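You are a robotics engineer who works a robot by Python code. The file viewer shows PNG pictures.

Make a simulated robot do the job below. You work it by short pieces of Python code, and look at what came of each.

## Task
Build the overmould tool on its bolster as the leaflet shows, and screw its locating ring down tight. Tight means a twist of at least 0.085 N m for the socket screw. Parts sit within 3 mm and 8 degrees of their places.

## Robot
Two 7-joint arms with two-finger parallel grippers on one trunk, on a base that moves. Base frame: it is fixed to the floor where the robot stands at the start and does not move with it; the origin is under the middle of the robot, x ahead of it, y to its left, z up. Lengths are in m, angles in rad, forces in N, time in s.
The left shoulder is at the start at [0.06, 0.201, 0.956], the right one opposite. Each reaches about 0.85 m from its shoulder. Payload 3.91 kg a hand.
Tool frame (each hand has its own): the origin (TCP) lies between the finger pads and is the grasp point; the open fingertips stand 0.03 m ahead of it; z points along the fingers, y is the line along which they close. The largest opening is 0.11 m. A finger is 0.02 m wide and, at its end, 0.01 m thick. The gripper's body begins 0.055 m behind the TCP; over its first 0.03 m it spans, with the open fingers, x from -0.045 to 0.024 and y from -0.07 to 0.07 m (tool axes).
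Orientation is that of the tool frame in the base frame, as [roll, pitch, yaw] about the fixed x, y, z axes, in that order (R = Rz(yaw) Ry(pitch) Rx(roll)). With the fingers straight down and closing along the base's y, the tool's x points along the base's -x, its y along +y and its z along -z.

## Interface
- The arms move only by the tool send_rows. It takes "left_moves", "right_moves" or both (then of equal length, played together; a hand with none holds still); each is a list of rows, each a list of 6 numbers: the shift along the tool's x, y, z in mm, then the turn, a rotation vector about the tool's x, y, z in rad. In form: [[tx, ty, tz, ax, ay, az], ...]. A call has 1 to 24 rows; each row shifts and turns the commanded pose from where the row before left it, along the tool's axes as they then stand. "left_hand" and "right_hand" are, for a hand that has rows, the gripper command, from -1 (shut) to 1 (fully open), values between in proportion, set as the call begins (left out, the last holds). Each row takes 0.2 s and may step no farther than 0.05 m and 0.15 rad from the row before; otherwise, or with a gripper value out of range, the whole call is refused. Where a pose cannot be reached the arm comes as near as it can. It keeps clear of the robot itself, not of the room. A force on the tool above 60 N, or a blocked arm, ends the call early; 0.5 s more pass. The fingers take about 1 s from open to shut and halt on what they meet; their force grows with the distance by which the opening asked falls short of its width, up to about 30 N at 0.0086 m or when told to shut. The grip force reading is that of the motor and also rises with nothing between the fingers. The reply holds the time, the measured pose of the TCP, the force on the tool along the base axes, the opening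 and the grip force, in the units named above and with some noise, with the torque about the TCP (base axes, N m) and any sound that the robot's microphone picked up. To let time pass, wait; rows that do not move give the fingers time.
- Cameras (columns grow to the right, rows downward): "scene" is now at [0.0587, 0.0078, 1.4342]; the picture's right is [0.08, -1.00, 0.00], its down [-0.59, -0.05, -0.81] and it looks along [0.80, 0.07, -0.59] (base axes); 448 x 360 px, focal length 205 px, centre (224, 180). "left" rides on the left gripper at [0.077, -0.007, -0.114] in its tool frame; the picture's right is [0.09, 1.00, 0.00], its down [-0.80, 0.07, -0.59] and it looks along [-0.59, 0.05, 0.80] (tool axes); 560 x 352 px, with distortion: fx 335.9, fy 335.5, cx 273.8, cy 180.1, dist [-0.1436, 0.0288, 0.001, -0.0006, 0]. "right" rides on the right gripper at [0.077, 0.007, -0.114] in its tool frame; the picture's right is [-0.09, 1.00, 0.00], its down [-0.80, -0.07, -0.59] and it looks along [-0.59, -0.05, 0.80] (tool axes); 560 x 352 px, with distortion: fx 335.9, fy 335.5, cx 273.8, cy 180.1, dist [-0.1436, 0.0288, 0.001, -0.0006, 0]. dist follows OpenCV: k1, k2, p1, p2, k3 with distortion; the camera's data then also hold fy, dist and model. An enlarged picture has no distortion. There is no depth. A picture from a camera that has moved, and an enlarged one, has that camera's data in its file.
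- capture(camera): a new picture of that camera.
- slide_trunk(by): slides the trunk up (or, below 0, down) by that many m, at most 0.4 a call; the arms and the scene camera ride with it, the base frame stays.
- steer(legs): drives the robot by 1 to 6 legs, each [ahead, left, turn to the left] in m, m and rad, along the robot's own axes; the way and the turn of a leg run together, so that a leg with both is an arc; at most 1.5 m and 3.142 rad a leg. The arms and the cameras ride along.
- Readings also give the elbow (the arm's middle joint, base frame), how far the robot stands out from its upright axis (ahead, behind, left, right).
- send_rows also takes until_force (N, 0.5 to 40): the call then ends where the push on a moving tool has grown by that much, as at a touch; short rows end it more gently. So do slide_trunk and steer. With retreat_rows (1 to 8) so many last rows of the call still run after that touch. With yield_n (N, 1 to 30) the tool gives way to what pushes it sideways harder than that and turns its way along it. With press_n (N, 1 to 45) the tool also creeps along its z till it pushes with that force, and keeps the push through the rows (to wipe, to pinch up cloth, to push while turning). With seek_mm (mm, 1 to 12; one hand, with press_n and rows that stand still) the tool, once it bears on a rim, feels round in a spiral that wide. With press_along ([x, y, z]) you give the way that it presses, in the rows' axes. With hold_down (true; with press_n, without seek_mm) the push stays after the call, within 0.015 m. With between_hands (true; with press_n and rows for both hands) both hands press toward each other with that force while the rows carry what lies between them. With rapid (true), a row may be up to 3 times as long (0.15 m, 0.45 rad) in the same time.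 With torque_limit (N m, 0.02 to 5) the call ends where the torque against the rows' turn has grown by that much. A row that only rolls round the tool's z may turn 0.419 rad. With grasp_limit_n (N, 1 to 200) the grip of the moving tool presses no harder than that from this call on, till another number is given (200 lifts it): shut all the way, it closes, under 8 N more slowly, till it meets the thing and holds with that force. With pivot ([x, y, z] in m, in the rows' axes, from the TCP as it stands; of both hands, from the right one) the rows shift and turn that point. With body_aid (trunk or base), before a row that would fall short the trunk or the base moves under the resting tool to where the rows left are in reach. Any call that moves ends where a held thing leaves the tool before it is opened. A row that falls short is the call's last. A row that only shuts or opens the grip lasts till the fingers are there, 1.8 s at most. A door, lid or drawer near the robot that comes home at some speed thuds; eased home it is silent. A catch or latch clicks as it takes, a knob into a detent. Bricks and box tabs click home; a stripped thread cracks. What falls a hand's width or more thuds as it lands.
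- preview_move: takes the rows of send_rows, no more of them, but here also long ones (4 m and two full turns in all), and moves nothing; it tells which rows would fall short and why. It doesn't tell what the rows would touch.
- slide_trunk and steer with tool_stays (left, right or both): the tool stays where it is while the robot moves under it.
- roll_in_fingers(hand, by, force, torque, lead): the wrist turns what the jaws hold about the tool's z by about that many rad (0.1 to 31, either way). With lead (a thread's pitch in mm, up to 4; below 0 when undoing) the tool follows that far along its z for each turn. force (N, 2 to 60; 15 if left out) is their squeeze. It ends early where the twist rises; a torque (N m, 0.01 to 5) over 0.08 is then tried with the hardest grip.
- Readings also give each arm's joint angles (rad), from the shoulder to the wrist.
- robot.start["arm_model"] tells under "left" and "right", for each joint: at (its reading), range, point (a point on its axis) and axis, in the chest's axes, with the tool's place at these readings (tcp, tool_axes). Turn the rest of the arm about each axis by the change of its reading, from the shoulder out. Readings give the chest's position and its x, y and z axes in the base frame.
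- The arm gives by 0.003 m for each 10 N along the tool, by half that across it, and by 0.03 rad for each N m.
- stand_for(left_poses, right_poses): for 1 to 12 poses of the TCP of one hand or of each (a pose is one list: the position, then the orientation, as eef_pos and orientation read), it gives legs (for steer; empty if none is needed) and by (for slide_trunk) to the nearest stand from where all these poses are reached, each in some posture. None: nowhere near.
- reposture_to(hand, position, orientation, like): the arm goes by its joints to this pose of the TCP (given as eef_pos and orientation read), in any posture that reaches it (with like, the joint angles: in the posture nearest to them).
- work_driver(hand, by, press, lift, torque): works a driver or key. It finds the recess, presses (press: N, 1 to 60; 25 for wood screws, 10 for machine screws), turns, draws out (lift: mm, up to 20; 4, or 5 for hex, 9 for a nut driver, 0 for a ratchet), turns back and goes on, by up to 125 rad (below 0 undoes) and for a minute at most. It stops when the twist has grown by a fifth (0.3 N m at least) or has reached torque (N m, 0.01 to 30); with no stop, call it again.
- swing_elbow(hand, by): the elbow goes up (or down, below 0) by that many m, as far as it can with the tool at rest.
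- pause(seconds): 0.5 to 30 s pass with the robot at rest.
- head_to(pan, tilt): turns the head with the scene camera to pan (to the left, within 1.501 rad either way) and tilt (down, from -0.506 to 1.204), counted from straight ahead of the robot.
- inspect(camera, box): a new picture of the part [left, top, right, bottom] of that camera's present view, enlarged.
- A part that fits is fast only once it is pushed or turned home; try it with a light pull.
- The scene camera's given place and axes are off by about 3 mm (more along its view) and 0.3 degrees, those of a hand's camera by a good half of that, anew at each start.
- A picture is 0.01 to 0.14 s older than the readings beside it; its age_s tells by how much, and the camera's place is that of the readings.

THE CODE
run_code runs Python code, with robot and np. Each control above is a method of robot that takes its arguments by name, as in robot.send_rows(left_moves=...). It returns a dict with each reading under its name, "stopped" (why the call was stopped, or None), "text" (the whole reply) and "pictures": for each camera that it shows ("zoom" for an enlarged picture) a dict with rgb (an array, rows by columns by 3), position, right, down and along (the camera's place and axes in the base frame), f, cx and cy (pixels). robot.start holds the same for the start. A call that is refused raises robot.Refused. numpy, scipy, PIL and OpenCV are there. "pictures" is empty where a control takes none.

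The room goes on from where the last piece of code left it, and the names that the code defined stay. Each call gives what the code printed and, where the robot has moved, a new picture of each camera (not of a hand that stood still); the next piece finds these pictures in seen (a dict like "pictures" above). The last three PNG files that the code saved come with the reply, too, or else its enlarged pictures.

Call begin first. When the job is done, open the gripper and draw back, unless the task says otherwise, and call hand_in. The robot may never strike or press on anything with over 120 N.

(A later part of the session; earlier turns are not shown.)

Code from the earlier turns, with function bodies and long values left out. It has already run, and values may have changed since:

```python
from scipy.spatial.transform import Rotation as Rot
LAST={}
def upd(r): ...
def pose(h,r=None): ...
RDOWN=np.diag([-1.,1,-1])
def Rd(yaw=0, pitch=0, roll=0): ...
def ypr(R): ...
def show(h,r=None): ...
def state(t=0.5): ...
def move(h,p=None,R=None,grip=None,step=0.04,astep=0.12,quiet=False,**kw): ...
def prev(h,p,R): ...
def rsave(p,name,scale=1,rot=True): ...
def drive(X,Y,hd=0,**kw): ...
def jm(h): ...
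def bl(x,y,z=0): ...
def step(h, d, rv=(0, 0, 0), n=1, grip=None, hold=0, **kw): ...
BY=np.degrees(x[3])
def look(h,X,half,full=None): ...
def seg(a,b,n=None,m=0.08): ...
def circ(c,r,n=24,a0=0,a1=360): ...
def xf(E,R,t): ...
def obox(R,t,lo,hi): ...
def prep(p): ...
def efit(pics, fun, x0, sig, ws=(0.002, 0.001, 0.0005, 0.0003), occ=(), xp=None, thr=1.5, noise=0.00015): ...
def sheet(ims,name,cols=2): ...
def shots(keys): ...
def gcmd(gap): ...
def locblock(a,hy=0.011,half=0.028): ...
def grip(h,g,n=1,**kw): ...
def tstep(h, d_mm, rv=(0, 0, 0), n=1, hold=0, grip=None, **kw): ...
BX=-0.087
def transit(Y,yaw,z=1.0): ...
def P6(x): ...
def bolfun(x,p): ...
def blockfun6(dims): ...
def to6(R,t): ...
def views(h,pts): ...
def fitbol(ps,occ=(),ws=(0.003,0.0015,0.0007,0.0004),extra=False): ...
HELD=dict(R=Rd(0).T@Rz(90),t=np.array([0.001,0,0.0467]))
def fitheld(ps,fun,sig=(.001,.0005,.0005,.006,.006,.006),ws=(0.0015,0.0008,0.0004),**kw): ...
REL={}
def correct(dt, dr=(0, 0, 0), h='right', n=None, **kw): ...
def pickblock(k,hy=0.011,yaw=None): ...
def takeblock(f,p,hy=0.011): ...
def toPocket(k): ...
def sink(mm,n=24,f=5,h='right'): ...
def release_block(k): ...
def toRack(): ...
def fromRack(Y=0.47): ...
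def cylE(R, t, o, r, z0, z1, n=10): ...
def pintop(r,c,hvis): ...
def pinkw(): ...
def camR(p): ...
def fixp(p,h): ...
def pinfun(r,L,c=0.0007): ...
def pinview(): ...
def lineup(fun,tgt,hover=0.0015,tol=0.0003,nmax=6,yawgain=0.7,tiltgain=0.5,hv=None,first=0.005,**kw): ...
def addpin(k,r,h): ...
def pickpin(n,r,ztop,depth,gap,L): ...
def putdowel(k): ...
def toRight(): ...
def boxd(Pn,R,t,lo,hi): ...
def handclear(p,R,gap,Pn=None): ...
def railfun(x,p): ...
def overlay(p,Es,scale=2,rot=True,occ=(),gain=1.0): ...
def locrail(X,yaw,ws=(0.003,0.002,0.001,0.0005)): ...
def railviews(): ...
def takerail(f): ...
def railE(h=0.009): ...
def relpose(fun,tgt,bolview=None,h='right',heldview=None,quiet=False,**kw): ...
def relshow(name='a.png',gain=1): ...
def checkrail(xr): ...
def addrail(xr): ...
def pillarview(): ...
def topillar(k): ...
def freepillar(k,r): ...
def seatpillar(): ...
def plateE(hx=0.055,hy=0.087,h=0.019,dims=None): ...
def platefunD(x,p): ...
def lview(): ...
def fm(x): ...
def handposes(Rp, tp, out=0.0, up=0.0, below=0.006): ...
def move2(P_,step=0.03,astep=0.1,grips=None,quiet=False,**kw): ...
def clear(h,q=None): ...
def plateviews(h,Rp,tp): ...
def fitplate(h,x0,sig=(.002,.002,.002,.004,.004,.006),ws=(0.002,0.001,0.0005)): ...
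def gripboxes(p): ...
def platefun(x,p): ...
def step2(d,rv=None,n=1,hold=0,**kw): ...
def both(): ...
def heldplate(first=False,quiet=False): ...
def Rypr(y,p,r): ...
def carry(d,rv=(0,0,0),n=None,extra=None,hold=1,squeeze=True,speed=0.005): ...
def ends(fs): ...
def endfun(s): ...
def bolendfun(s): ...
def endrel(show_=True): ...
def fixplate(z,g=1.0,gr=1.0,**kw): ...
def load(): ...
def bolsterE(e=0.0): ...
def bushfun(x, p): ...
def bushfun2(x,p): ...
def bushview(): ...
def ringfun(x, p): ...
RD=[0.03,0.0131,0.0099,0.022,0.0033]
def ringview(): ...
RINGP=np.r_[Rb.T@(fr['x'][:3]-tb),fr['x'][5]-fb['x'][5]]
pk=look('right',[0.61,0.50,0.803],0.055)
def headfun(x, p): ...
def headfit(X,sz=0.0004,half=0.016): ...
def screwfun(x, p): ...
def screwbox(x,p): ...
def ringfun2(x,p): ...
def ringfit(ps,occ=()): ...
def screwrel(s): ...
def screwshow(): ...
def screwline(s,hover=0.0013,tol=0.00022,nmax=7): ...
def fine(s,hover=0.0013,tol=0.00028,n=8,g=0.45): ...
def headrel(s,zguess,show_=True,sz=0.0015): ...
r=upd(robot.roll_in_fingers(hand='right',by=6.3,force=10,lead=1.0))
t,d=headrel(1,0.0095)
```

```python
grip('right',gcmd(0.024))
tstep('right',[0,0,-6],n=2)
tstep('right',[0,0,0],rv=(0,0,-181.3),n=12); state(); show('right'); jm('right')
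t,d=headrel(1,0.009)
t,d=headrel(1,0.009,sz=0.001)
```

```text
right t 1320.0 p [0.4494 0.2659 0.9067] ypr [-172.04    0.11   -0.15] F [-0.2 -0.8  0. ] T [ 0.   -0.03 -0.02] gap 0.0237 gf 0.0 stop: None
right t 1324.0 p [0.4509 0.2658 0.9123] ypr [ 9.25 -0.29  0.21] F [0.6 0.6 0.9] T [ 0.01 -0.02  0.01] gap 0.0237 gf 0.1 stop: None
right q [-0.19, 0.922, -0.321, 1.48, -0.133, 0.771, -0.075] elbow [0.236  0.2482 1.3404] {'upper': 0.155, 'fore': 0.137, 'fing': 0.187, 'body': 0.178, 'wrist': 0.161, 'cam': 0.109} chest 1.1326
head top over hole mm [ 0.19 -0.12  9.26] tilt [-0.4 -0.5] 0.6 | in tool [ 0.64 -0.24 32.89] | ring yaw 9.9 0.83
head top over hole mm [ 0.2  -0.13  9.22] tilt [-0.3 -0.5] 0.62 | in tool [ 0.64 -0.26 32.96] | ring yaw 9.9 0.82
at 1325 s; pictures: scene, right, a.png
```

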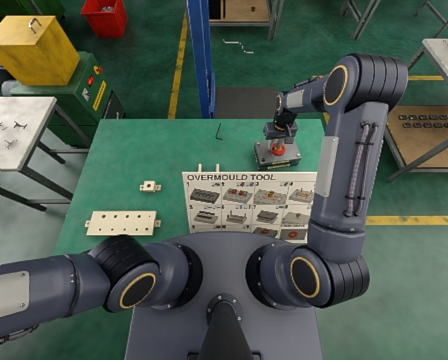

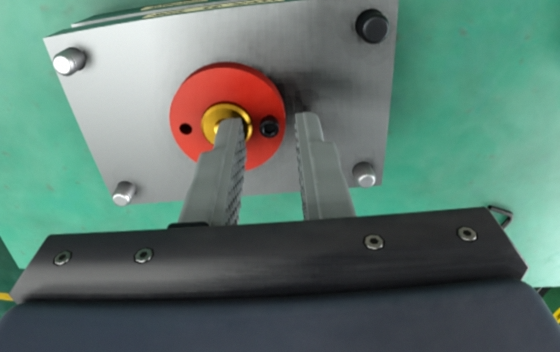

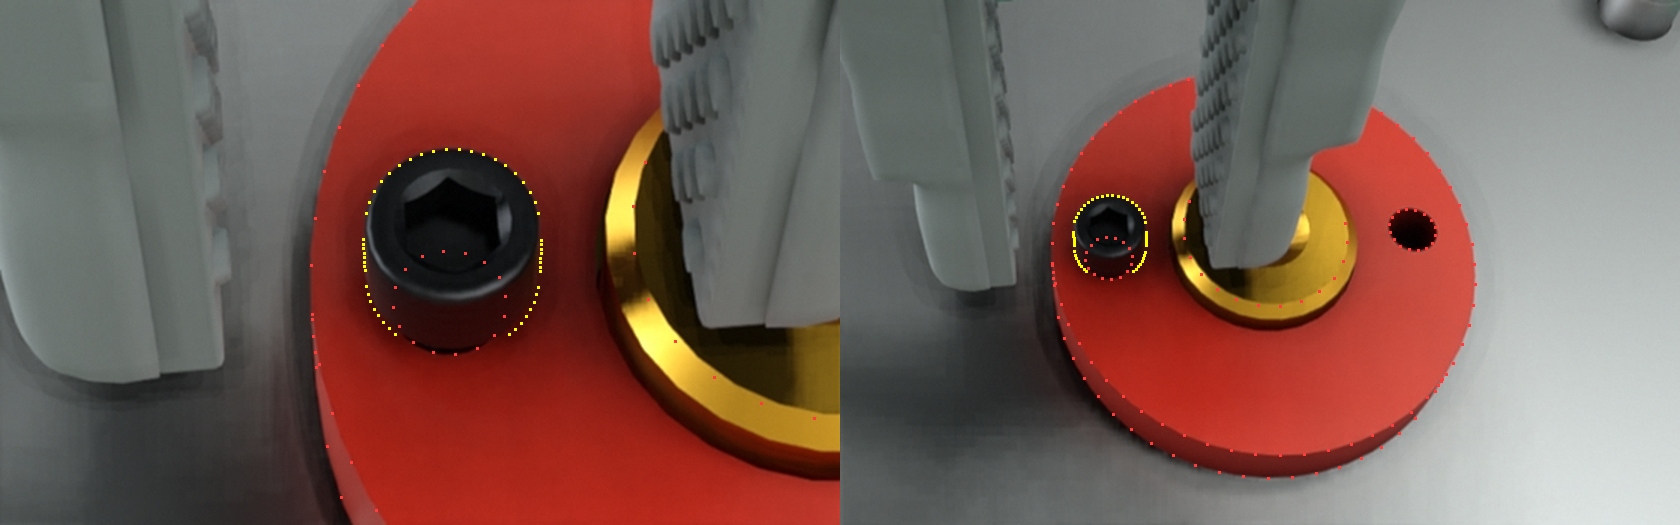

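```python
def fingerturn(s,z,by=6.3):
    t,d=headrel(s,z,False,sz=0.001)
    tipz=t[2]*1000+d[2]-30   # fingertips above the ring
    tstep('right',[d[0]*0.7,d[1]*0.7,tipz-5.9],n=3,until_force=4)
    t,d=headrel(s,z,False,sz=0.001); print('tips over ring',t[2]*1000+d[2]-30)
    r=upd(robot.roll_in_fingers(hand='right',by=by,force=10,lead=1.0)); print([l for l in r['text'].split('\n') if not l.startswith(('left','right','chest','head','robot','stands','trunk'))], r['stopped'])
    state(); show('right')
    grip('right',gcmd(0.024)); tstep('right',[0,0,-6],n=2)
    y=ypr(pose('right')[1])[0]; y=y if y<60 else y-360
    tstep('right',[0,0,0],rv=(0,0,y-BY),n=12); state(); show('right')
    return headrel(s,z-0.001*by/6.28,sz=0.001)
t,d=fingerturn(1,0.0092)
```

```text
head top over hole mm [ 0.19 -0.12  9.27] tilt [-0.3 -0.5] 0.58 | in tool [ 0.65 -0.26 32.89] | ring yaw 10.0 0.83
head top over hole mm [ 0.15 -0.16  9.27] tilt [-0.3 -0.4] 0.65 | in tool [-0.16  0.02 26.65] | ring yaw 9.9 0.88
tips over ring 5.913671594331674
['t: 1345.4', 'stops so far: 1', 'fingers rolled: 6.301', 'strokes: 3'] None
right t 1345.9 p [0.449  0.2641 0.9046] ypr [-172.04    0.17   -0.15] F [ 0.1 -0.4 -0.6] T [-0.02  0.03 -0.04] gap 0.0148 gf 0.1 stop: None
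right t 1347.0 p [0.449  0.2641 0.905 ] ypr [-172.04    0.17   -0.15] F [-0.1  0.9 -0.7] T [0.   0.02 0.01] gap 0.0237 gf 0.1 stop: None
right t 1351.0 p [0.4482 0.2654 0.9104] ypr [ 9.53  0.11 -0.26] F [ 0.2 -0.9 -0.2] T [-0.03 -0.02 -0.02] gap 0.0237 gf 0.1 stop: None
head top over hole mm [-0.11 -0.19  6.58] tilt [-0.1 -0.2] 0.83 | in tool [-1.89 -0.16 33.83] | ring yaw 6.7 0.76
at 1352 s; pictures: scene, a.png
```

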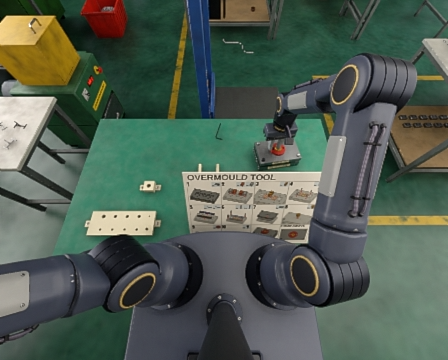

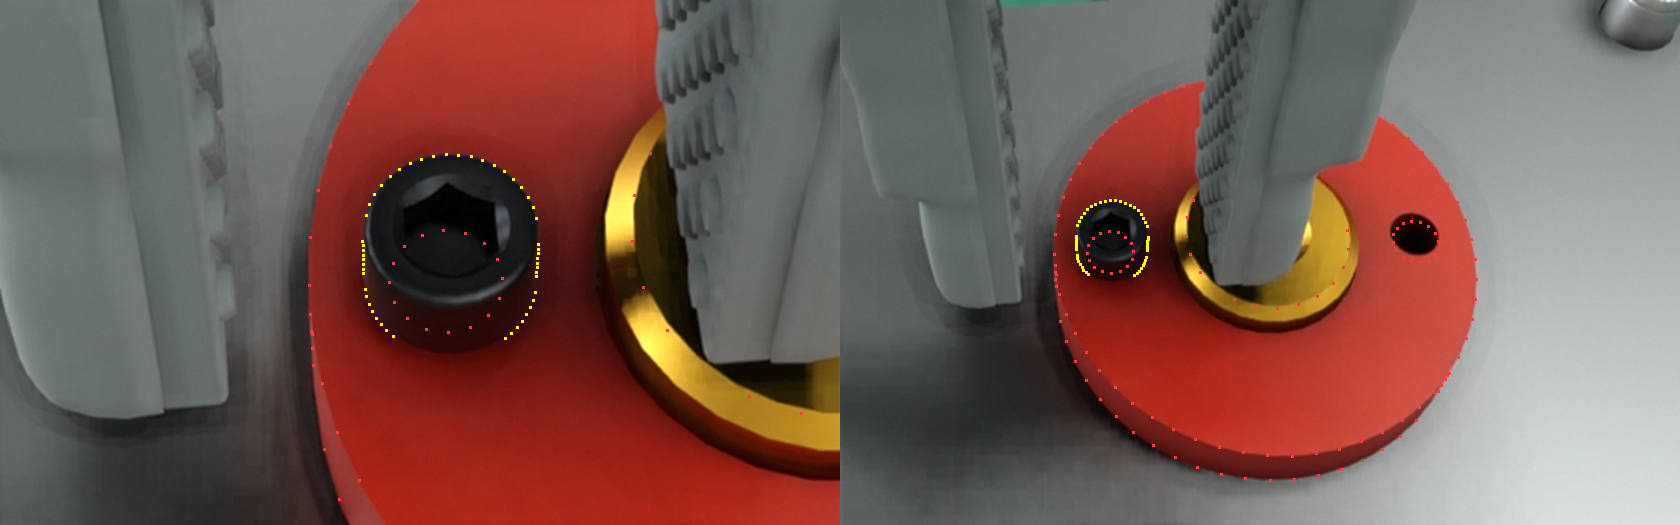

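```python
RINGF={1}
def ringfun2(x,p):
    R,t=P6(x); ro,ri,hh,dh,rh=RD; S_,a=cylE(R,t,p['position'],ro,0.001,hh-0.001,4)
    E=[S_,circ([0,0,hh],ro,60),circ([0,0,0],ro,20,a-60,a+60),circ([0,0,0.014],0.0114,24)]+[circ([0,s*dh,hh],rh,16) for s in (1,-1) if s not in RINGF]
    return xf(np.vstack(E),R,t),[obox(R,t,[-.009,-.009,0.001],[.009,.009,0.013])]+[obox(R,t,[-.005,s*dh-.005,hh],[.005,s*dh+.005,hh+0.009]) for s in RINGF]
t,d=headrel(1,0.0082,sz=0.001); jm('right')
```

```text
head top over hole mm [ 0.13 -0.13  8.13] tilt [-0.4 -0.4] 0.71 | in tool [-0.94 -0.09 32.3 ] | ring yaw 9.8 0.86
right q [-0.143, 0.906, -0.244, 1.494, -0.232, 0.763, -0.007] elbow [0.2331 0.2313 1.3383] {'upper': 0.155, 'fore': 0.135, 'fing': 0.186, 'body': 0.176, 'wrist': 0.158, 'cam': 0.106} chest 1.1324
at 1352 s; pictures: scene, a.png
```

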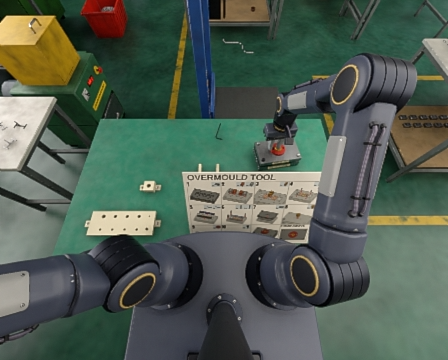

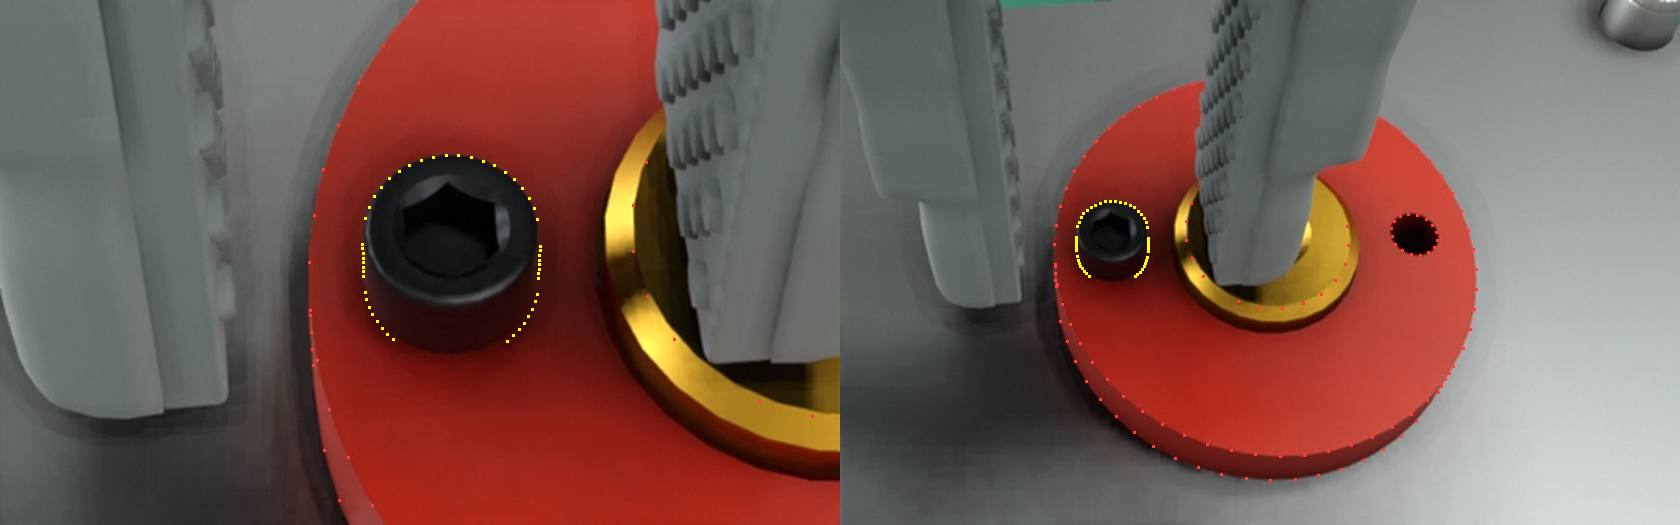

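```python
toRack()
S2=[0.1298,0.7535,0.8195]
move('right',[S2[0],S2[1],0.96],Rd(0,0),grip=gcmd(0.03),quiet=True)
move('right',[S2[0],S2[1],0.865],Rd(0,0)); state(); jm('right')
p,f,d=headfit(S2)
im0=overlay(p,[headfun(f['x'],p)],1.5)
assert abs(d[0])<3.5 and abs(d[1])<3.5 and f['inl']>0.6
tstep('right',[d[0],d[1],d[2]-34],n=3)
p,f,d=headfit(f['x'][:3])
im1=overlay(p,[headfun(f['x'],p)],1.5)
sheet([im0,im1],'a.png',2)
```

```text
base [-0.0871  0.7341 -0.004 ] stop: None
right q [-0.223, 0.771, -0.272, 1.421, -0.19, 0.986, 0.129] elbow [0.2006 0.4991 1.3785] {'upper': 0.174, 'fore': 0.187, 'fing': 0.217, 'body': 0.198, 'wrist': 0.188, 'cam': 0.126} chest 1.1317
base [-0.3289  0.7345 -0.001 ] stop: None
right q [-0.724, 1.075, -0.195, 1.126, -0.12, 1.155, 0.672] elbow [-0.0476  0.6618  1.3517] {'upper': 0.347, 'fore': 0.247, 'fing': 0.222, 'body': 0.185, 'wrist': 0.219, 'cam': 0.232} chest 1.1335
right t 1364.0 p [0.1744 0.844  1.019 ] ypr [ 0.14 -0.06  0.09] F [-0.5 -0.4 -0.5] T [0.01 0.01 0.01] gap 0.0237 gf 0.0 stop: None
right t 1366.2 p [0.129  0.7525 0.8652] ypr [ 0.14 -0.17 -0.03] F [-0.5 -1.   0.5] T [ 0.03  0.   -0.02] gap 0.0299 gf 0.0 stop: None
right q [-0.595, 1.133, -0.234, 1.574, -0.168, 0.614, 0.62] elbow [-0.0198  0.6444  1.3254] {'upper': 0.306, 'fore': 0.129, 'fing': 0.128, 'body': 0.093, 'wrist': 0.113, 'cam': 0.133} chest 1.1335
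head [0.1293 0.7537 0.8194] 0.85 tool [-0.57  1.73 46.16]
head [0.1297 0.7534 0.8192] 0.8 tool [-0.24 -0.62 33.39]
at 1369 s; pictures: scene, right, left, a.png
```

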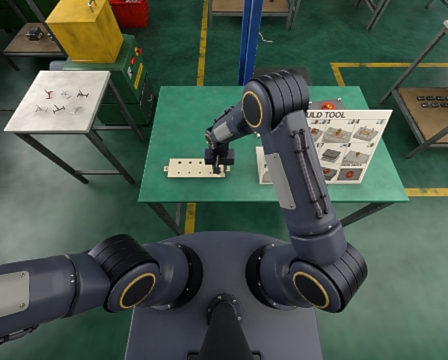

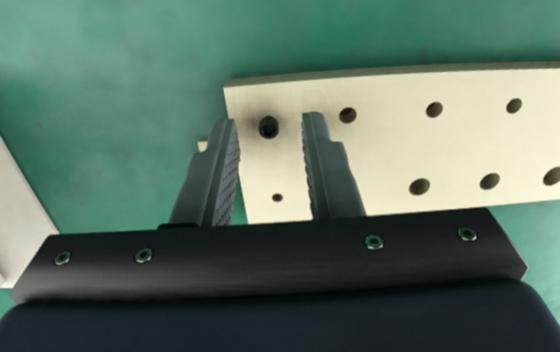

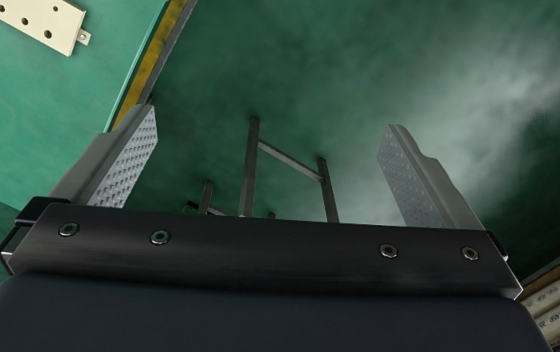

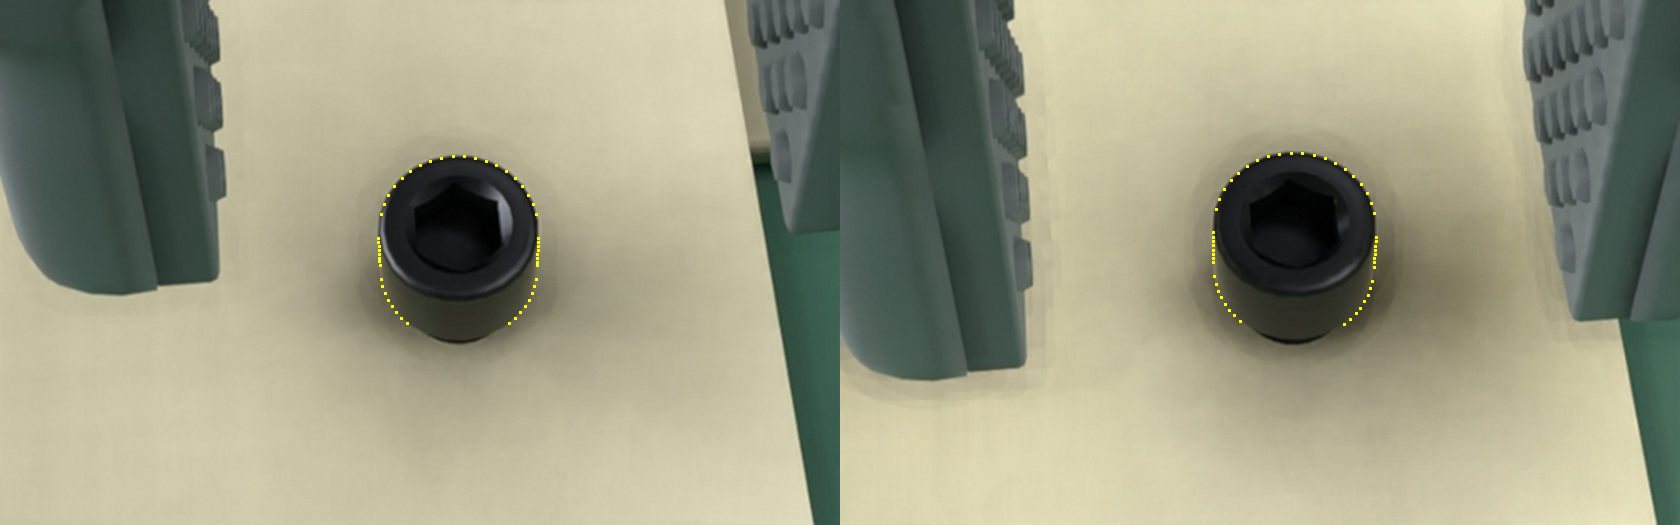

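```python
r=tstep('right',[d[0],d[1],d[2]-24.7],n=6,until_force=4); assert not r['stopped']
p,f,d=headfit(f['x'][:3])
if abs(d[2]-24.7)>0.9 or abs(d[0])>1 or abs(d[1])>0.8:
    tstep('right',[d[0]*0.7,d[1]*0.7,(d[2]-24.7)*0.7],n=2,until_force=4); p,f,d=headfit(f['x'][:3])
grip('right',-1)
assert LAST['right_finger_gap']>0.006
tstep('right',[0,0,-16],n=6); tstep('right',[0,0,-20],n=2); state(); show('right')
HELD['R']=RDOWN.copy(); HELD['t']=np.array([d[0],0,d[2]-1.0+6+13.5])/1000
pp,R=pose('right'); p2=look('right',pp+R@[0,0,0.034],0.016)
fh=fitheld([p2],screwfun,sig=(.001,.0005,.0005,.02,.01,1e-5),ws=(0.001,0.0006,0.0003)); print(fh['tt']*1000,fh['inl'],np.degrees(fh['x'][3:]))
overlay(p2,[screwfun(fh['x'],p2)],2).save('a.png')
```

```text
head [0.13   0.7532 0.8192] 0.9 tool [-0.23 -0.15 24.82]
right t 1371.9 p [0.1295 0.754  0.8438] ypr [-0.38 -0.23 -0.03] F [-0.1  0.3 -0.3] T [ 0.04 -0.02  0.  ] gap 0.0082 gf 30.0 stop: None
right t 1374.8 p [0.1301 0.7536 0.88  ] ypr [-0.38 -0.23 -0.03] F [-1.5  0.2  0.7] T [-0.    0.03 -0.01] gap 0.0082 gf 30.0 stop: None
[ 0.1029 -0.1636 43.5262] 1.0 [-0.5874 -0.1253 -0.4158]
at 1375 s; pictures: scene, right, a.png
```

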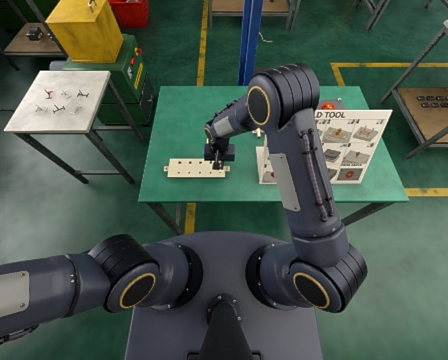

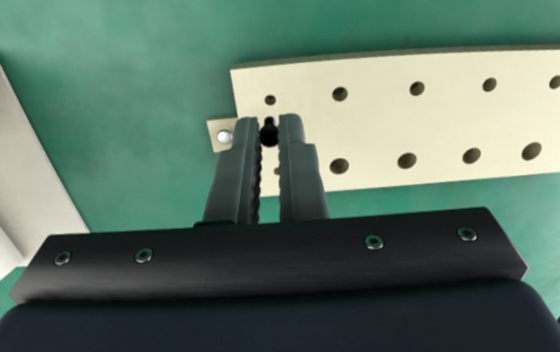

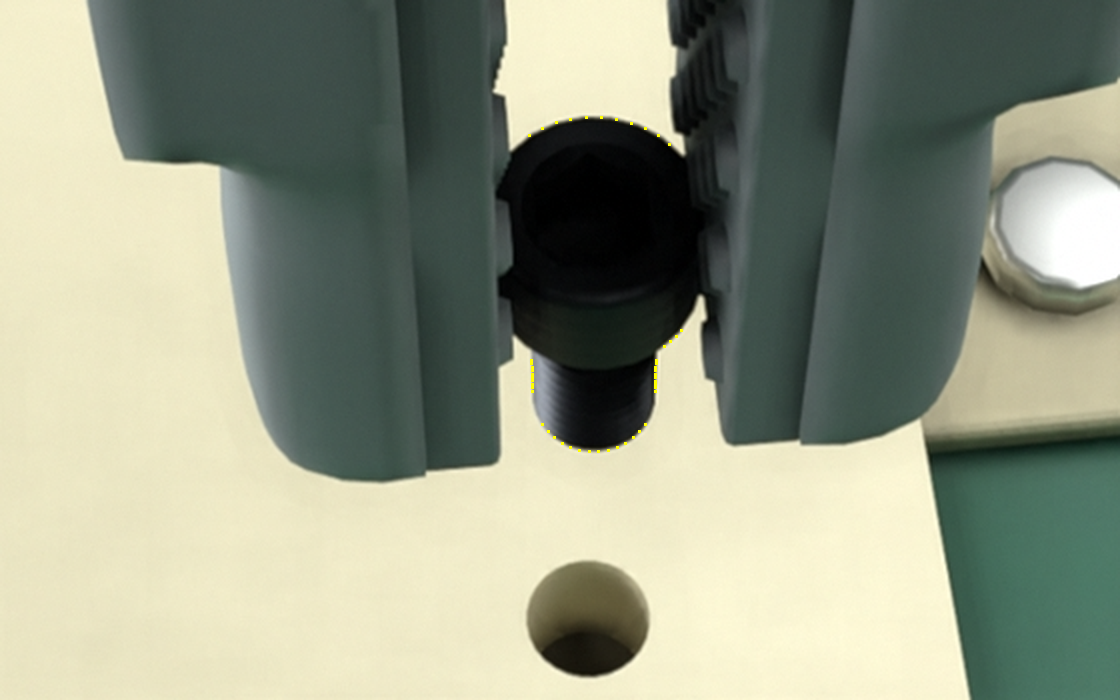

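```python
HELD['t']=fh['tt'].copy()
fromRack(0.47)
c=bl(0,-0.022,0.04)
move('right',[c[0],c[1],c[2]+0.0435+0.02],Rd(BY,0)); state(); jm('right')
RINGP[3]=np.radians(9.8-BY)
t,r=screwrel(-1); screwshow()
correct(-t+[0,0,0.005]); t,r=screwrel(-1)
correct(-t*[0.65,0.65,0]+[0,0,-(t[2]-0.0018)]); t,r=fine(-1,tol=0.00035,n=5,g=0.55); screwshow()
```

```text
base [-0.0902  0.7357 -0.003 ] stop: None
base [-0.0843  0.4683  0.002 ] stop: None
right q [-0.216, 0.777, -0.265, 1.41, -0.199, 0.986, 0.133] elbow [0.2038 0.2304 1.3764] {'upper': 0.172, 'fore': 0.188, 'fing': 0.221, 'body': 0.202, 'wrist': 0.191, 'cam': 0.13} chest 1.1314
right t 1391.1 p [0.4587 0.2214 0.9338] ypr [ 9.19 -0.11  0.38] F [-0.2 -0.3  0.4] T [-0.02 -0.04  0.03] gap 0.0082 gf 30.6 stop: None
right q [-0.058, 0.845, -0.229, 1.454, -0.234, 0.84, -0.096] elbow [0.2247 0.2038 1.3484] {'upper': 0.158, 'fore': 0.149, 'fing': 0.204, 'body': 0.184, 'wrist': 0.167, 'cam': 0.115} chest 1.1314
off mm [ 0.02 -0.22 20.47] deg [-0.18 -0.05 -0.12] | held [ 0.12 -0.15 43.54] 49 1.0 | ring [-0.9 -0.  -0.2] 9.8 134 0.88 F [-0.2  0.4  0.2]
off mm [-0.02 -0.11  3.98] deg [-0.18  0.14  0.19] | held [ 0.2  -0.13 43.54] 49 1.0 | ring [-0.7  0.2 -0.7] 9.4 107 0.91 F [ 0.3 -0.7  0.2]
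off mm [-0.15 -0.54  2.32] deg [-0.12  0.16  0.16] | held [ 0.18 -0.13 43.53] 49 1.0 | ring [-1.1  0.2 -0.2] 9.5 104 0.88 F [ 0.4 -0.1 -0.4]
off mm [-0.19  0.04  1.68] deg [-0.13  0.14  0.13] | held [ 0.19 -0.13 43.53] 49 1.0 | ring [-1.1  0.4 -0. ] 9.5 101 0.88 F [-0.5  0.4  0. ]
at 1395 s; pictures: scene, right, left, a.png
```

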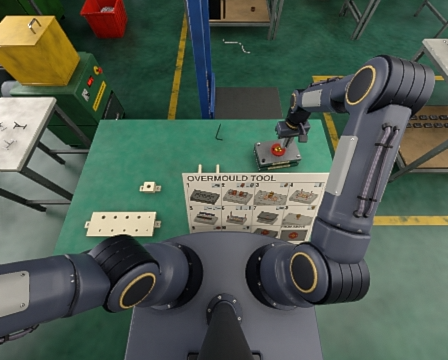

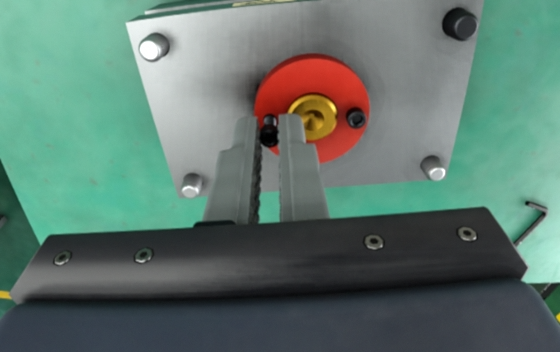

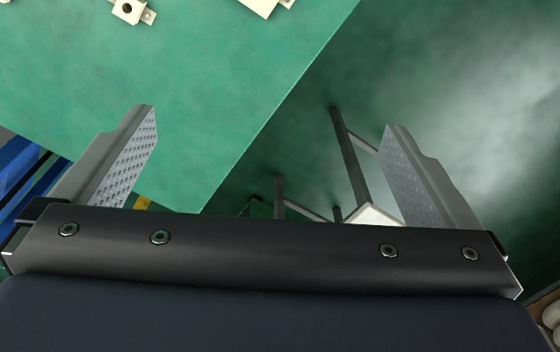

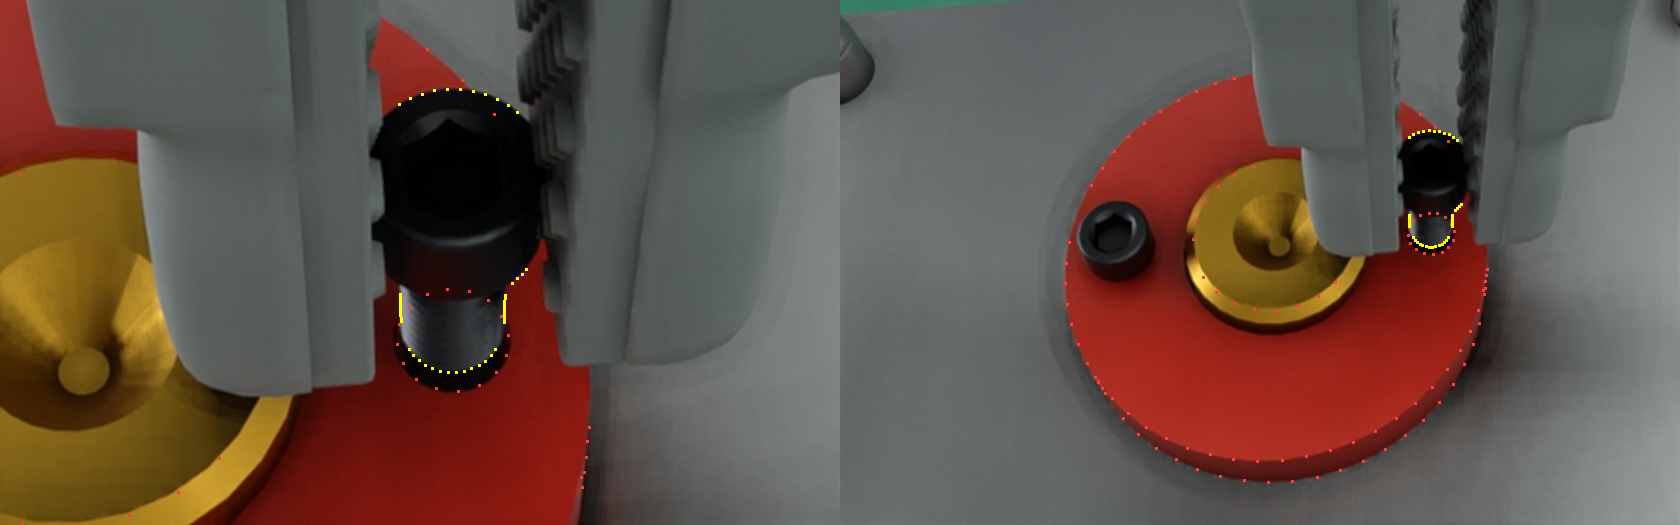

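```python
s=sink(t[2]*1000+7.8,n=14,f=3)
t,r=screwrel(-1)
assert t[2]<-0.006
RINGP[3]=REL['fb']['x'][5]-np.radians(BY)
grip('right',gcmd(0.02))
RINGF={1,-1}
def ringfit(ps,occ=()):
    x0=np.r_[bl(RINGP[0],RINGP[1],0.03),0,0,np.radians(9.55)]
    return efit(ps,ringfun2,x0,[.002,.002,.001,.003,.003,1e-5],ws=(0.0025,0.0015,0.0008,0.0004),occ=occ)
t,d=headrel(-1,0.010,sz=0.001)
```

```text
sank 10.5 of 9.5 F [-0.3 -0.1 -0.7] 
off mm [-0.38  0.31 -8.26] deg [ 0.2   0.17 -0.19] | held [ 0.24 -0.04 43.54] 23 0.96 | ring [-1.8  0.4 -0.2] 9.8 93 0.84 F [-1.   0.4 -0.7]
right t 1401.0 p [0.4563 0.2221 0.9058] ypr [ 9.59 -0.34  0.21] F [-0.3  0.7  0.1] T [0. 0. 0.] gap 0.0207 gf 0.0 stop: None
head top over hole mm [ 0.25 -0.14 10.26] tilt [-0.1 -0.6] 0.77 | in tool [-0.39  0.05 25.59] | ring yaw 9.5 0.89
at 1401 s; pictures: scene, right, a.png
```

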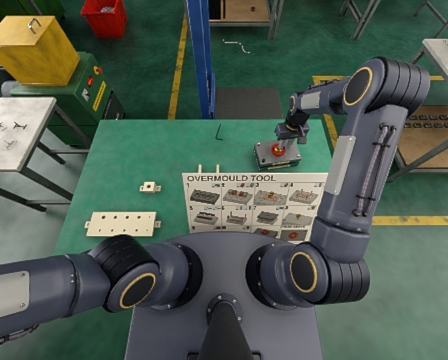

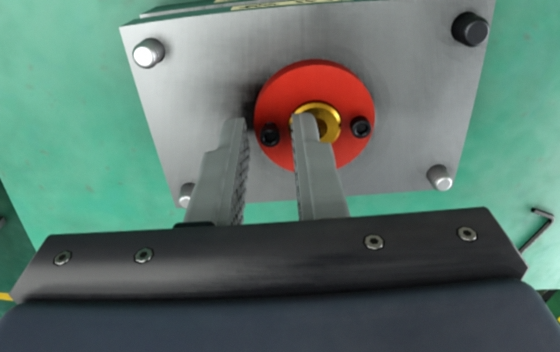

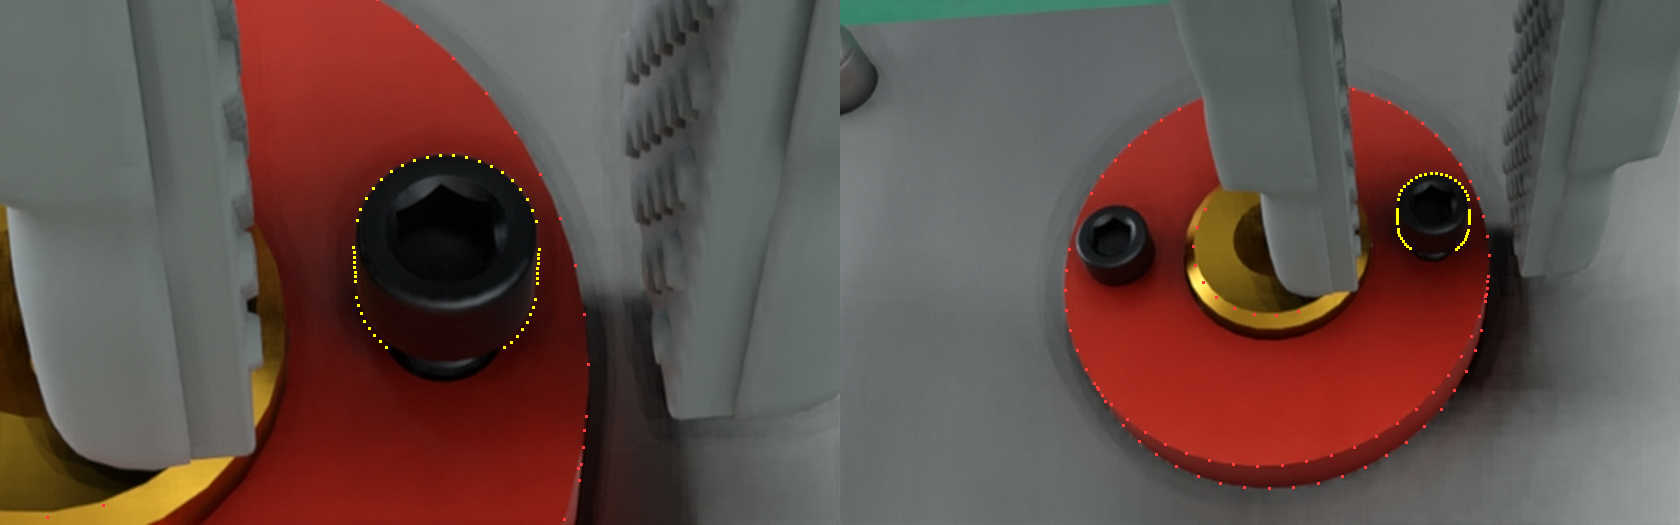

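```python
t,d=fingerturn(-1,0.0102)
assert 0.0086<t[2]<0.0098
t,d=fingerturn(-1,0.0092); jm('right')
```

```text
head top over hole mm [ 0.23 -0.14 10.3 ] tilt [-0.1 -0.6] 0.77 | in tool [-0.37  0.05 25.54] | ring yaw 9.5 0.89
head top over hole mm [ 0.22 -0.14 10.28] tilt [-0.1 -0.6] 0.75 | in tool [ 0.52  0.04 25.17] | ring yaw 9.6 0.9
tips over ring 5.453432739332953
['t: 1421.3', 'stops so far: 1', 'fingers rolled: 6.301', 'strokes: 3'] None
right t 1421.8 p [0.4578 0.2225 0.9066] ypr [-171.75   -0.     -0.09] F [0.3 0.1 0. ] T [-0.04 -0.03  0.  ] gap 0.0149 gf 0.0 stop: None
right t 1423.2 p [0.4577 0.2222 0.9061] ypr [-171.75   -0.     -0.03] F [ 0.1  1.4 -0.1] T [-0.    0.01 -0.01] gap 0.0237 gf 0.1 stop: None
right t 1427.3 p [0.4571 0.222  0.9118] ypr [ 9.19  0.11 -0.09] F [-0.6 -0.3  0.1] T [-0.01 -0.    0.01] gap 0.0237 gf 0.0 stop: None
head top over hole mm [ 0.22 -0.13  9.25] tilt [-0.3 -0.6] 0.75 | in tool [ 0.02  0.64 32.3 ] | ring yaw 9.5 0.88
head top over hole mm [ 0.22 -0.11  9.26] tilt [-0.3 -0.6] 0.8 | in tool [ 0.    0.65 32.26] | ring yaw 9.5 0.87
head top over hole mm [ 0.22 -0.11  9.26] tilt [-0.2 -0.6] 0.81 | in tool [ 1.16 -0.65 26.26] | ring yaw 9.5 0.85
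tips over ring 5.514886670770849
['t: 1448.0', 'stops so far: 1', 'fingers rolled: 6.301', 'strokes: 3'] None
right t 1448.6 p [0.4574 0.2213 0.9055] ypr [-171.86    0.11   -0.09] F [-1.2 -0.5  0.1] T [ 0.02 -0.03  0.02] gap 0.0149 gf 0.1 stop: None
right t 1449.8 p [0.4572 0.2219 0.9054] ypr [-171.86    0.23    0.03] F [ 0.3 -0.3  0.8] T [-0.03 -0.01 -0.01] gap 0.0239 gf 0.0 stop: None
right t 1453.8 p [0.4561 0.222  0.9106] ypr [ 8.9  -0.29  0.09] F [-0.1  0.4  0. ] T [ 0.01 -0.02  0.  ] gap 0.0239 gf 0.1 stop: None
head top over hole mm [ 0.21 -0.1   8.28] tilt [-0.3 -0.6] 0.75 | in tool [-0.48  0.19 32.62] | ring yaw 9.5 0.86
right q [-0.03, 0.887, -0.204, 1.454, -0.267, 0.798, -0.07] elbow [0.2345 0.1995 1.3327] {'upper': 0.15, 'fore': 0.138, 'fing': 0.193, 'body': 0.185, 'wrist': 0.167, 'cam': 0.115} chest 1.1314
at 1454 s; pictures: scene, right, a.png
```

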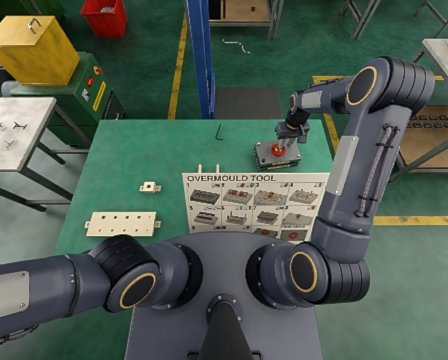

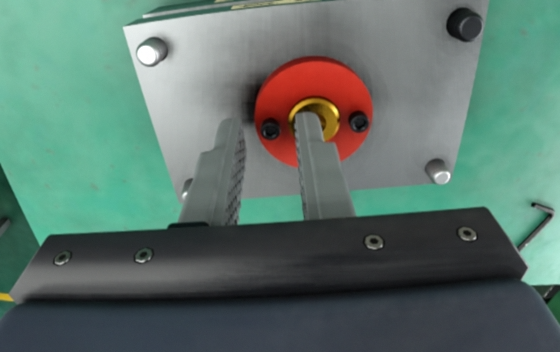

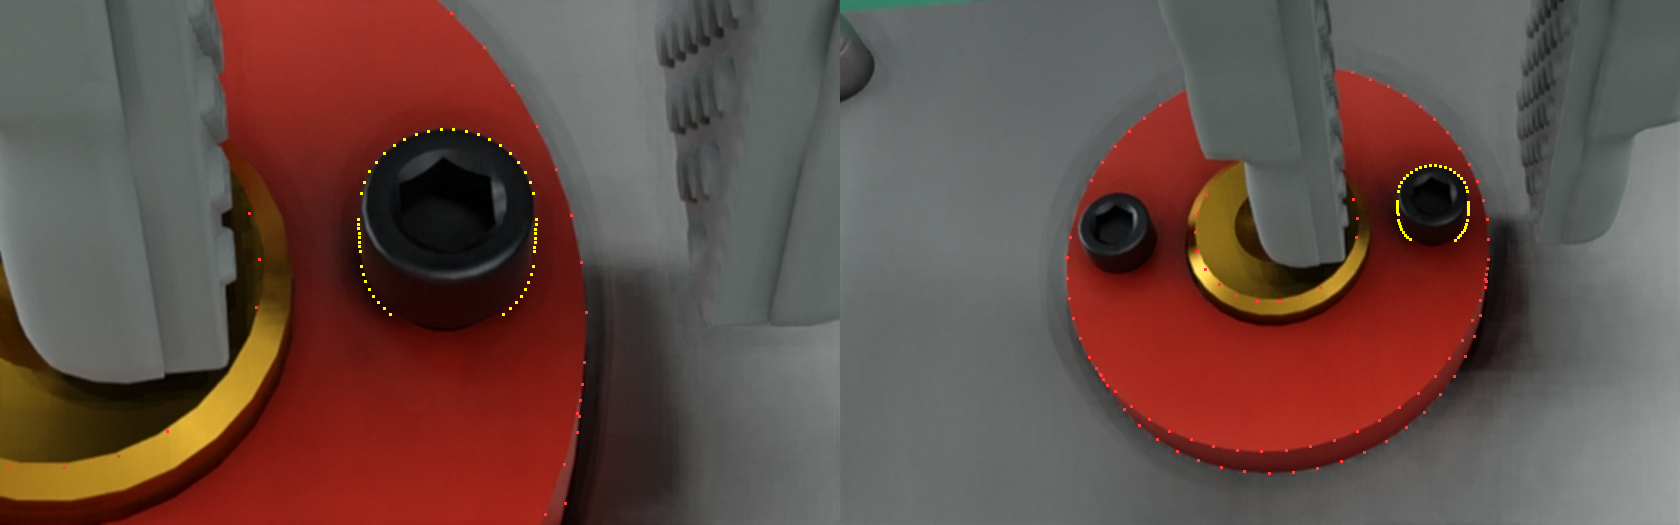

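```python
grip('right',gcmd(0.03))
step('right',[0,0,0.09],n=3)
move('right',[0.44,0.20,1.10],Rd(0,0)); 
drive(BX,0.42,until_force=10); state(); jm('right'); jm('left'); show('left')
# key frame: x=u long leg, y=v short leg, z=n; origin where the axes cross
KD=[0.092,0.031,0.007]
HEX=0.005/np.sqrt(3)*np.c_[np.cos(np.radians(np.arange(0,360,60))),np.sin(np.radians(np.arange(0,360,60)))]
def sil(c2):
    a=np.arctan2(*(HEX-c2).T[::-1]); a0=np.arctan2(-c2[1],-c2[0]); a=(a-a0+np.pi)%(2*np.pi)-np.pi
    return HEX[a.argmin()],HEX[a.argmax()]
def keyE(R,t,o,L1,L2,rb):
    c=R.T@(o-t); E=[]
    for h in sil(c[[1,2]]): E.append(seg((rb,h[0],h[1]),(L1,h[0],h[1]),30,0.02))
    for h in sil(c[[0,2]]): E.append(seg((h[0],rb,h[1]),(h[0],L2,h[1]),12,0.05))
    for ax,L in ((0,L1),(1,L2)):
        c2=c[[1-ax,2]]
        for i in range(6):
            a,b=HEX[i],HEX[(i+1)%6]; m=(a+b)/2
            facing=(c2-m)@m>0
            if facing!=(c[ax]>L):
                A=np.zeros(3);B=np.zeros(3); A[ax]=B[ax]=L; A[[1-ax,2]]=a; B[[1-ax,2]]=b; E.append(seg(A,B,3,0.3))
    return np.vstack(E)
def mkkeyfun(R0,t0):
    # x: shift, rotation vector (work axes) from R0,t0
    cache={}
    def pose_(x): return Rot.from_rotvec(x[3:6]).as_matrix()@R0,t0+np.array(x[:3])
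    def fun(x,p):
        R,t=pose_(x); L1,L2,rb=x[6:9] if len(x)>6 else KD
        o=t+R@(R0.T@(p['position']-t0))   # fixed edge choice
        return xf(keyE(R,t,o,L1,L2,rb),R,t),[]
    fun.pose=pose_
    return fun
def keyR(yaw): 
    u=np.array([np.cos(np.radians(yaw)),np.sin(np.radians(yaw)),0]); n=np.array([0,0,-1.]); return np.c_[u,np.cross(n,u),n]
kf=mkkeyfun(keyR(-13.3),np.array([0.560,0.5098,0.8035]))
f=efit([pk],kf,np.r_[np.zeros(6),KD],[.003,.003,.0001,.001,.001,.03,.004,.003,1e-5],ws=(0.003,0.0015,0.0008,0.0004))
KR0,KT0=kf.pose(f['x']); print(KT0,np.degrees(np.arctan2(KR0[1,0],KR0[0,0])),f['x'][6:],f['inl'])
overlay(pk,[kf(f['x'],pk)],2).save('a.png')
```

```text
right t 1455.6 p [0.4559 0.2222 0.9103] ypr [ 9.02 -0.52 -0.09] F [-0.7 -0.5 -0.3] T [ 0.   -0.01 -0.01] gap 0.0299 gf 0.1 stop: None
right t 1457.8 p [0.4382 0.1989 1.0985] ypr [0.42 0.29 0.38] F [ 0.2 -0.7  0.7] T [-0.03  0.01  0.01] gap 0.0299 gf 0.0 stop: None
base [-0.0936  0.4191 -0.003 ] stop: None
right q [-0.138, 0.536, -0.232, 1.395, -0.243, 1.206, 0.019] elbow [0.1414 0.1433 1.4144] {'upper': 0.195, 'fore': 0.239, 'fing': 0.192, 'body': 0.196, 'wrist': 0.219, 'cam': 0.16} chest 1.1314
left q [-0.627, -0.314, -0.894, 1.395, -0.597, 1.796, 0.08] elbow [-0.1107  0.7908  1.4129] {'upper': 0.197, 'fore': 0.453, 'fing': 0.323, 'body': 0.378, 'wrist': 0.437, 'cam': 0.42} chest 1.1314
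left t 1460.0 p [0.1664 0.9186 1.2783] ypr [29.53  0.17 -0.21] F [ 0.4 -0.6  0.2] T [-0.01 -0.   -0.03] gap 0.1094 gf 0.1 stop: None
[0.561  0.5101 0.8035] -14.223450205381003 [0.0911 0.0328 0.007 ] 0.9705882352941176
at 1460 s; pictures: scene, right, left, a.png
```

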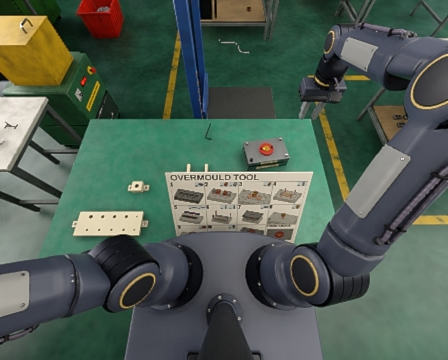

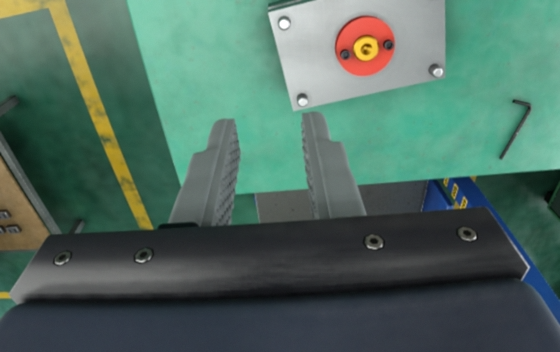

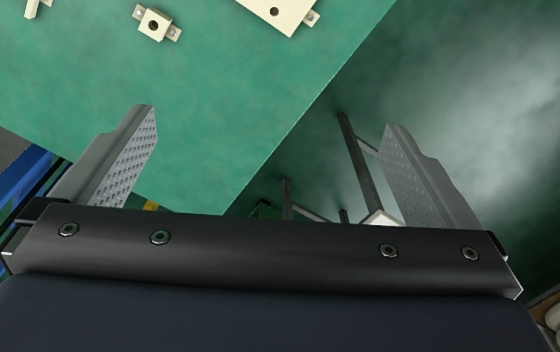

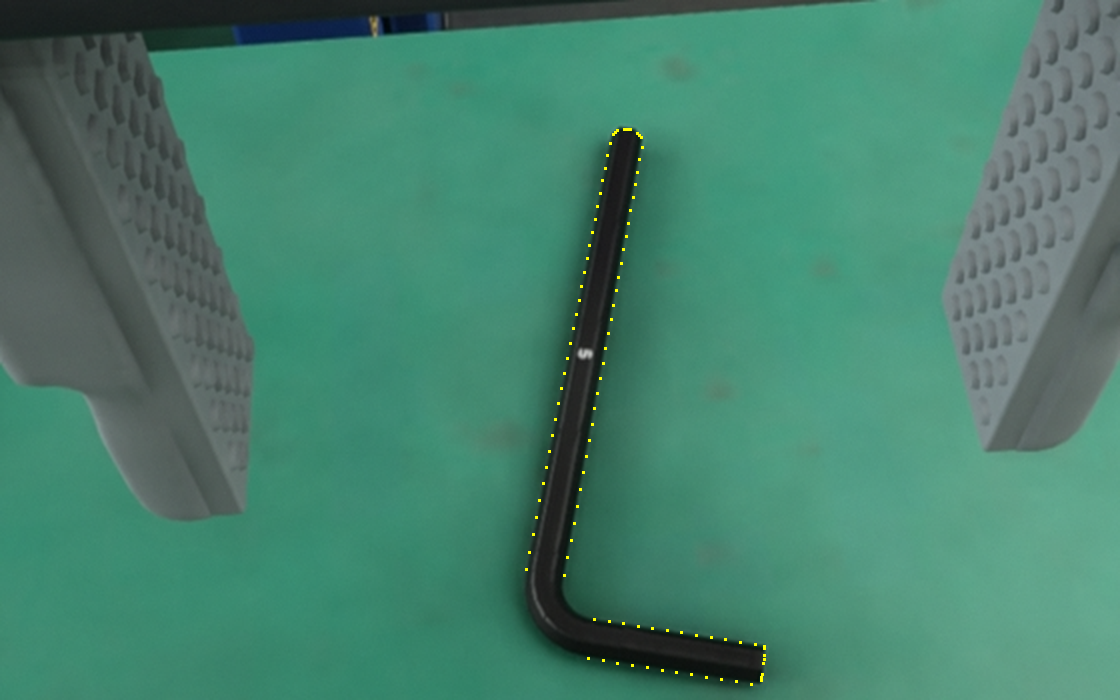

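```python
KD=[0.0911,0.0328,0.007]; KYAW=-14.22
G=KT0+KR0@[0.047,0,0]
move('left',[0.42,0.72,1.15],Rd(0,5),grip=gcmd(0.025)); jm('left')
move('left',[0.52,0.53,1.00],Rd(KYAW,12)); jm('left')
RL=Rd(KYAW,12)
prev('left',G-RL@[0,0,0.029],RL)
move('left',G-RL@[0,0,0.085],RL); state(); jm('left')
```

```text
left t 1462.4 p [0.4187 0.7188 1.1509] ypr [ 0.2   4.98 -0.15] F [0.1 0.  0.3] T [-0.02 -0.05  0.01] gap 0.0253 gf 0.0 stop: None
left q [-0.545, 0.489, -0.862, 1.424, 0.049, 1.213, -0.248] elbow [0.1067 0.646  1.4408] {'upper': 0.198, 'fore': 0.288, 'fing': 0.211, 'body': 0.217, 'wrist': 0.255, 'cam': 0.21} chest 1.1316
left t 1465.0 p [0.5211 0.5313 1.0013] ypr [-14.47  11.92   0.32] F [ 0.6  0.  -0.3] T [ 0.03 -0.01 -0.02] gap 0.0253 gf 0.0 stop: None
left q [-0.536, 0.956, -0.609, 1.309, 0.211, 0.822, -0.227] elbow [0.2092 0.5569 1.3625] {'upper': 0.168, 'fore': 0.188, 'fing': 0.257, 'body': 0.222, 'wrist': 0.208, 'cam': 0.158} chest 1.1319
every row is in reach
left t 1466.6 p [0.5905 0.5028 0.8838] ypr [-14.36  12.32  -0.03] F [ 0.  -0.1  1.4] T [-0.01 -0.    0.01] gap 0.0253 gf 0.0 stop: None
left q [-0.37, 1.332, -0.548, 0.906, 0.269, 0.819, -0.194] elbow [0.2776 0.5376 1.2482] {'upper': 0.094, 'fore': 0.124, 'fing': 0.315, 'body': 0.289, 'wrist': 0.251, 'cam': 0.218} chest 1.1316
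at 1467 s; pictures: scene, left
```

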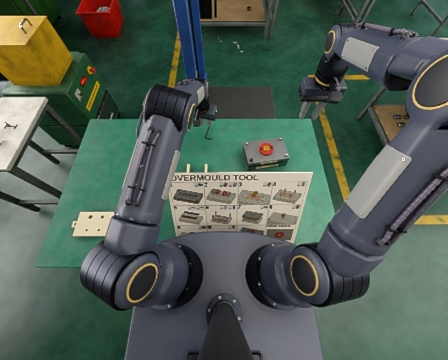

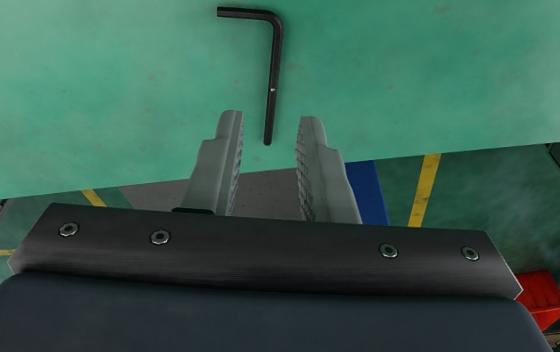

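```python
RL=Rd(KYAW,8)
move('left',G-RL@[0,0,0.05],RL,grip=gcmd(0.02)); state(); jm('left')
def keybench(h='left'):
    state(); p=look(h,KT0+KR0@[0.04,0.008,0],0.052)
    kf=mkkeyfun(KR0,KT0)
    f=efit([p],kf,np.zeros(6),[.003,.003,.001,.001,.001,.02],ws=(0.003,0.0015,0.0008,0.0004))
    R,t=kf.pose(f['x']); d=p['tR'].T@(t+R@[0.047,0,0]-p['tp'])*1000
    print('key',t,round(np.degrees(np.arctan2(R[1,0],R[0,0])),2),round(f['inl'],2),'grip point in tool',np.round(d,2),'u in tool',np.round(p['tR'].T@R[:,0],3))
    overlay(p,[kf(f['x'],p)],2).save('a.png')
    return d,p['tR'].T@R[:,0]
d,u=keybench()
```

```text
left t 1467.8 p [0.5989 0.5    0.8539] ypr [-14.01   7.85  -0.26] F [ 0.2  0.8 -0.3] T [ 0.   -0.01 -0.02] gap 0.02 gf 0.1 stop: None
left q [-0.305, 1.466, -0.55, 0.682, 0.258, 0.969, -0.154] elbow [0.2953 0.5391 1.1978] {'upper': 0.059, 'fore': 0.092, 'fing': 0.319, 'body': 0.298, 'wrist': 0.274, 'cam': 0.242} chest 1.1316
key [0.5614 0.5094 0.804 ] -14.2 0.82 grip point in tool [-2.05  0.39 51.57] u in tool [-0.991 -0.002  0.135]
at 1469 s; pictures: scene, left, a.png
```

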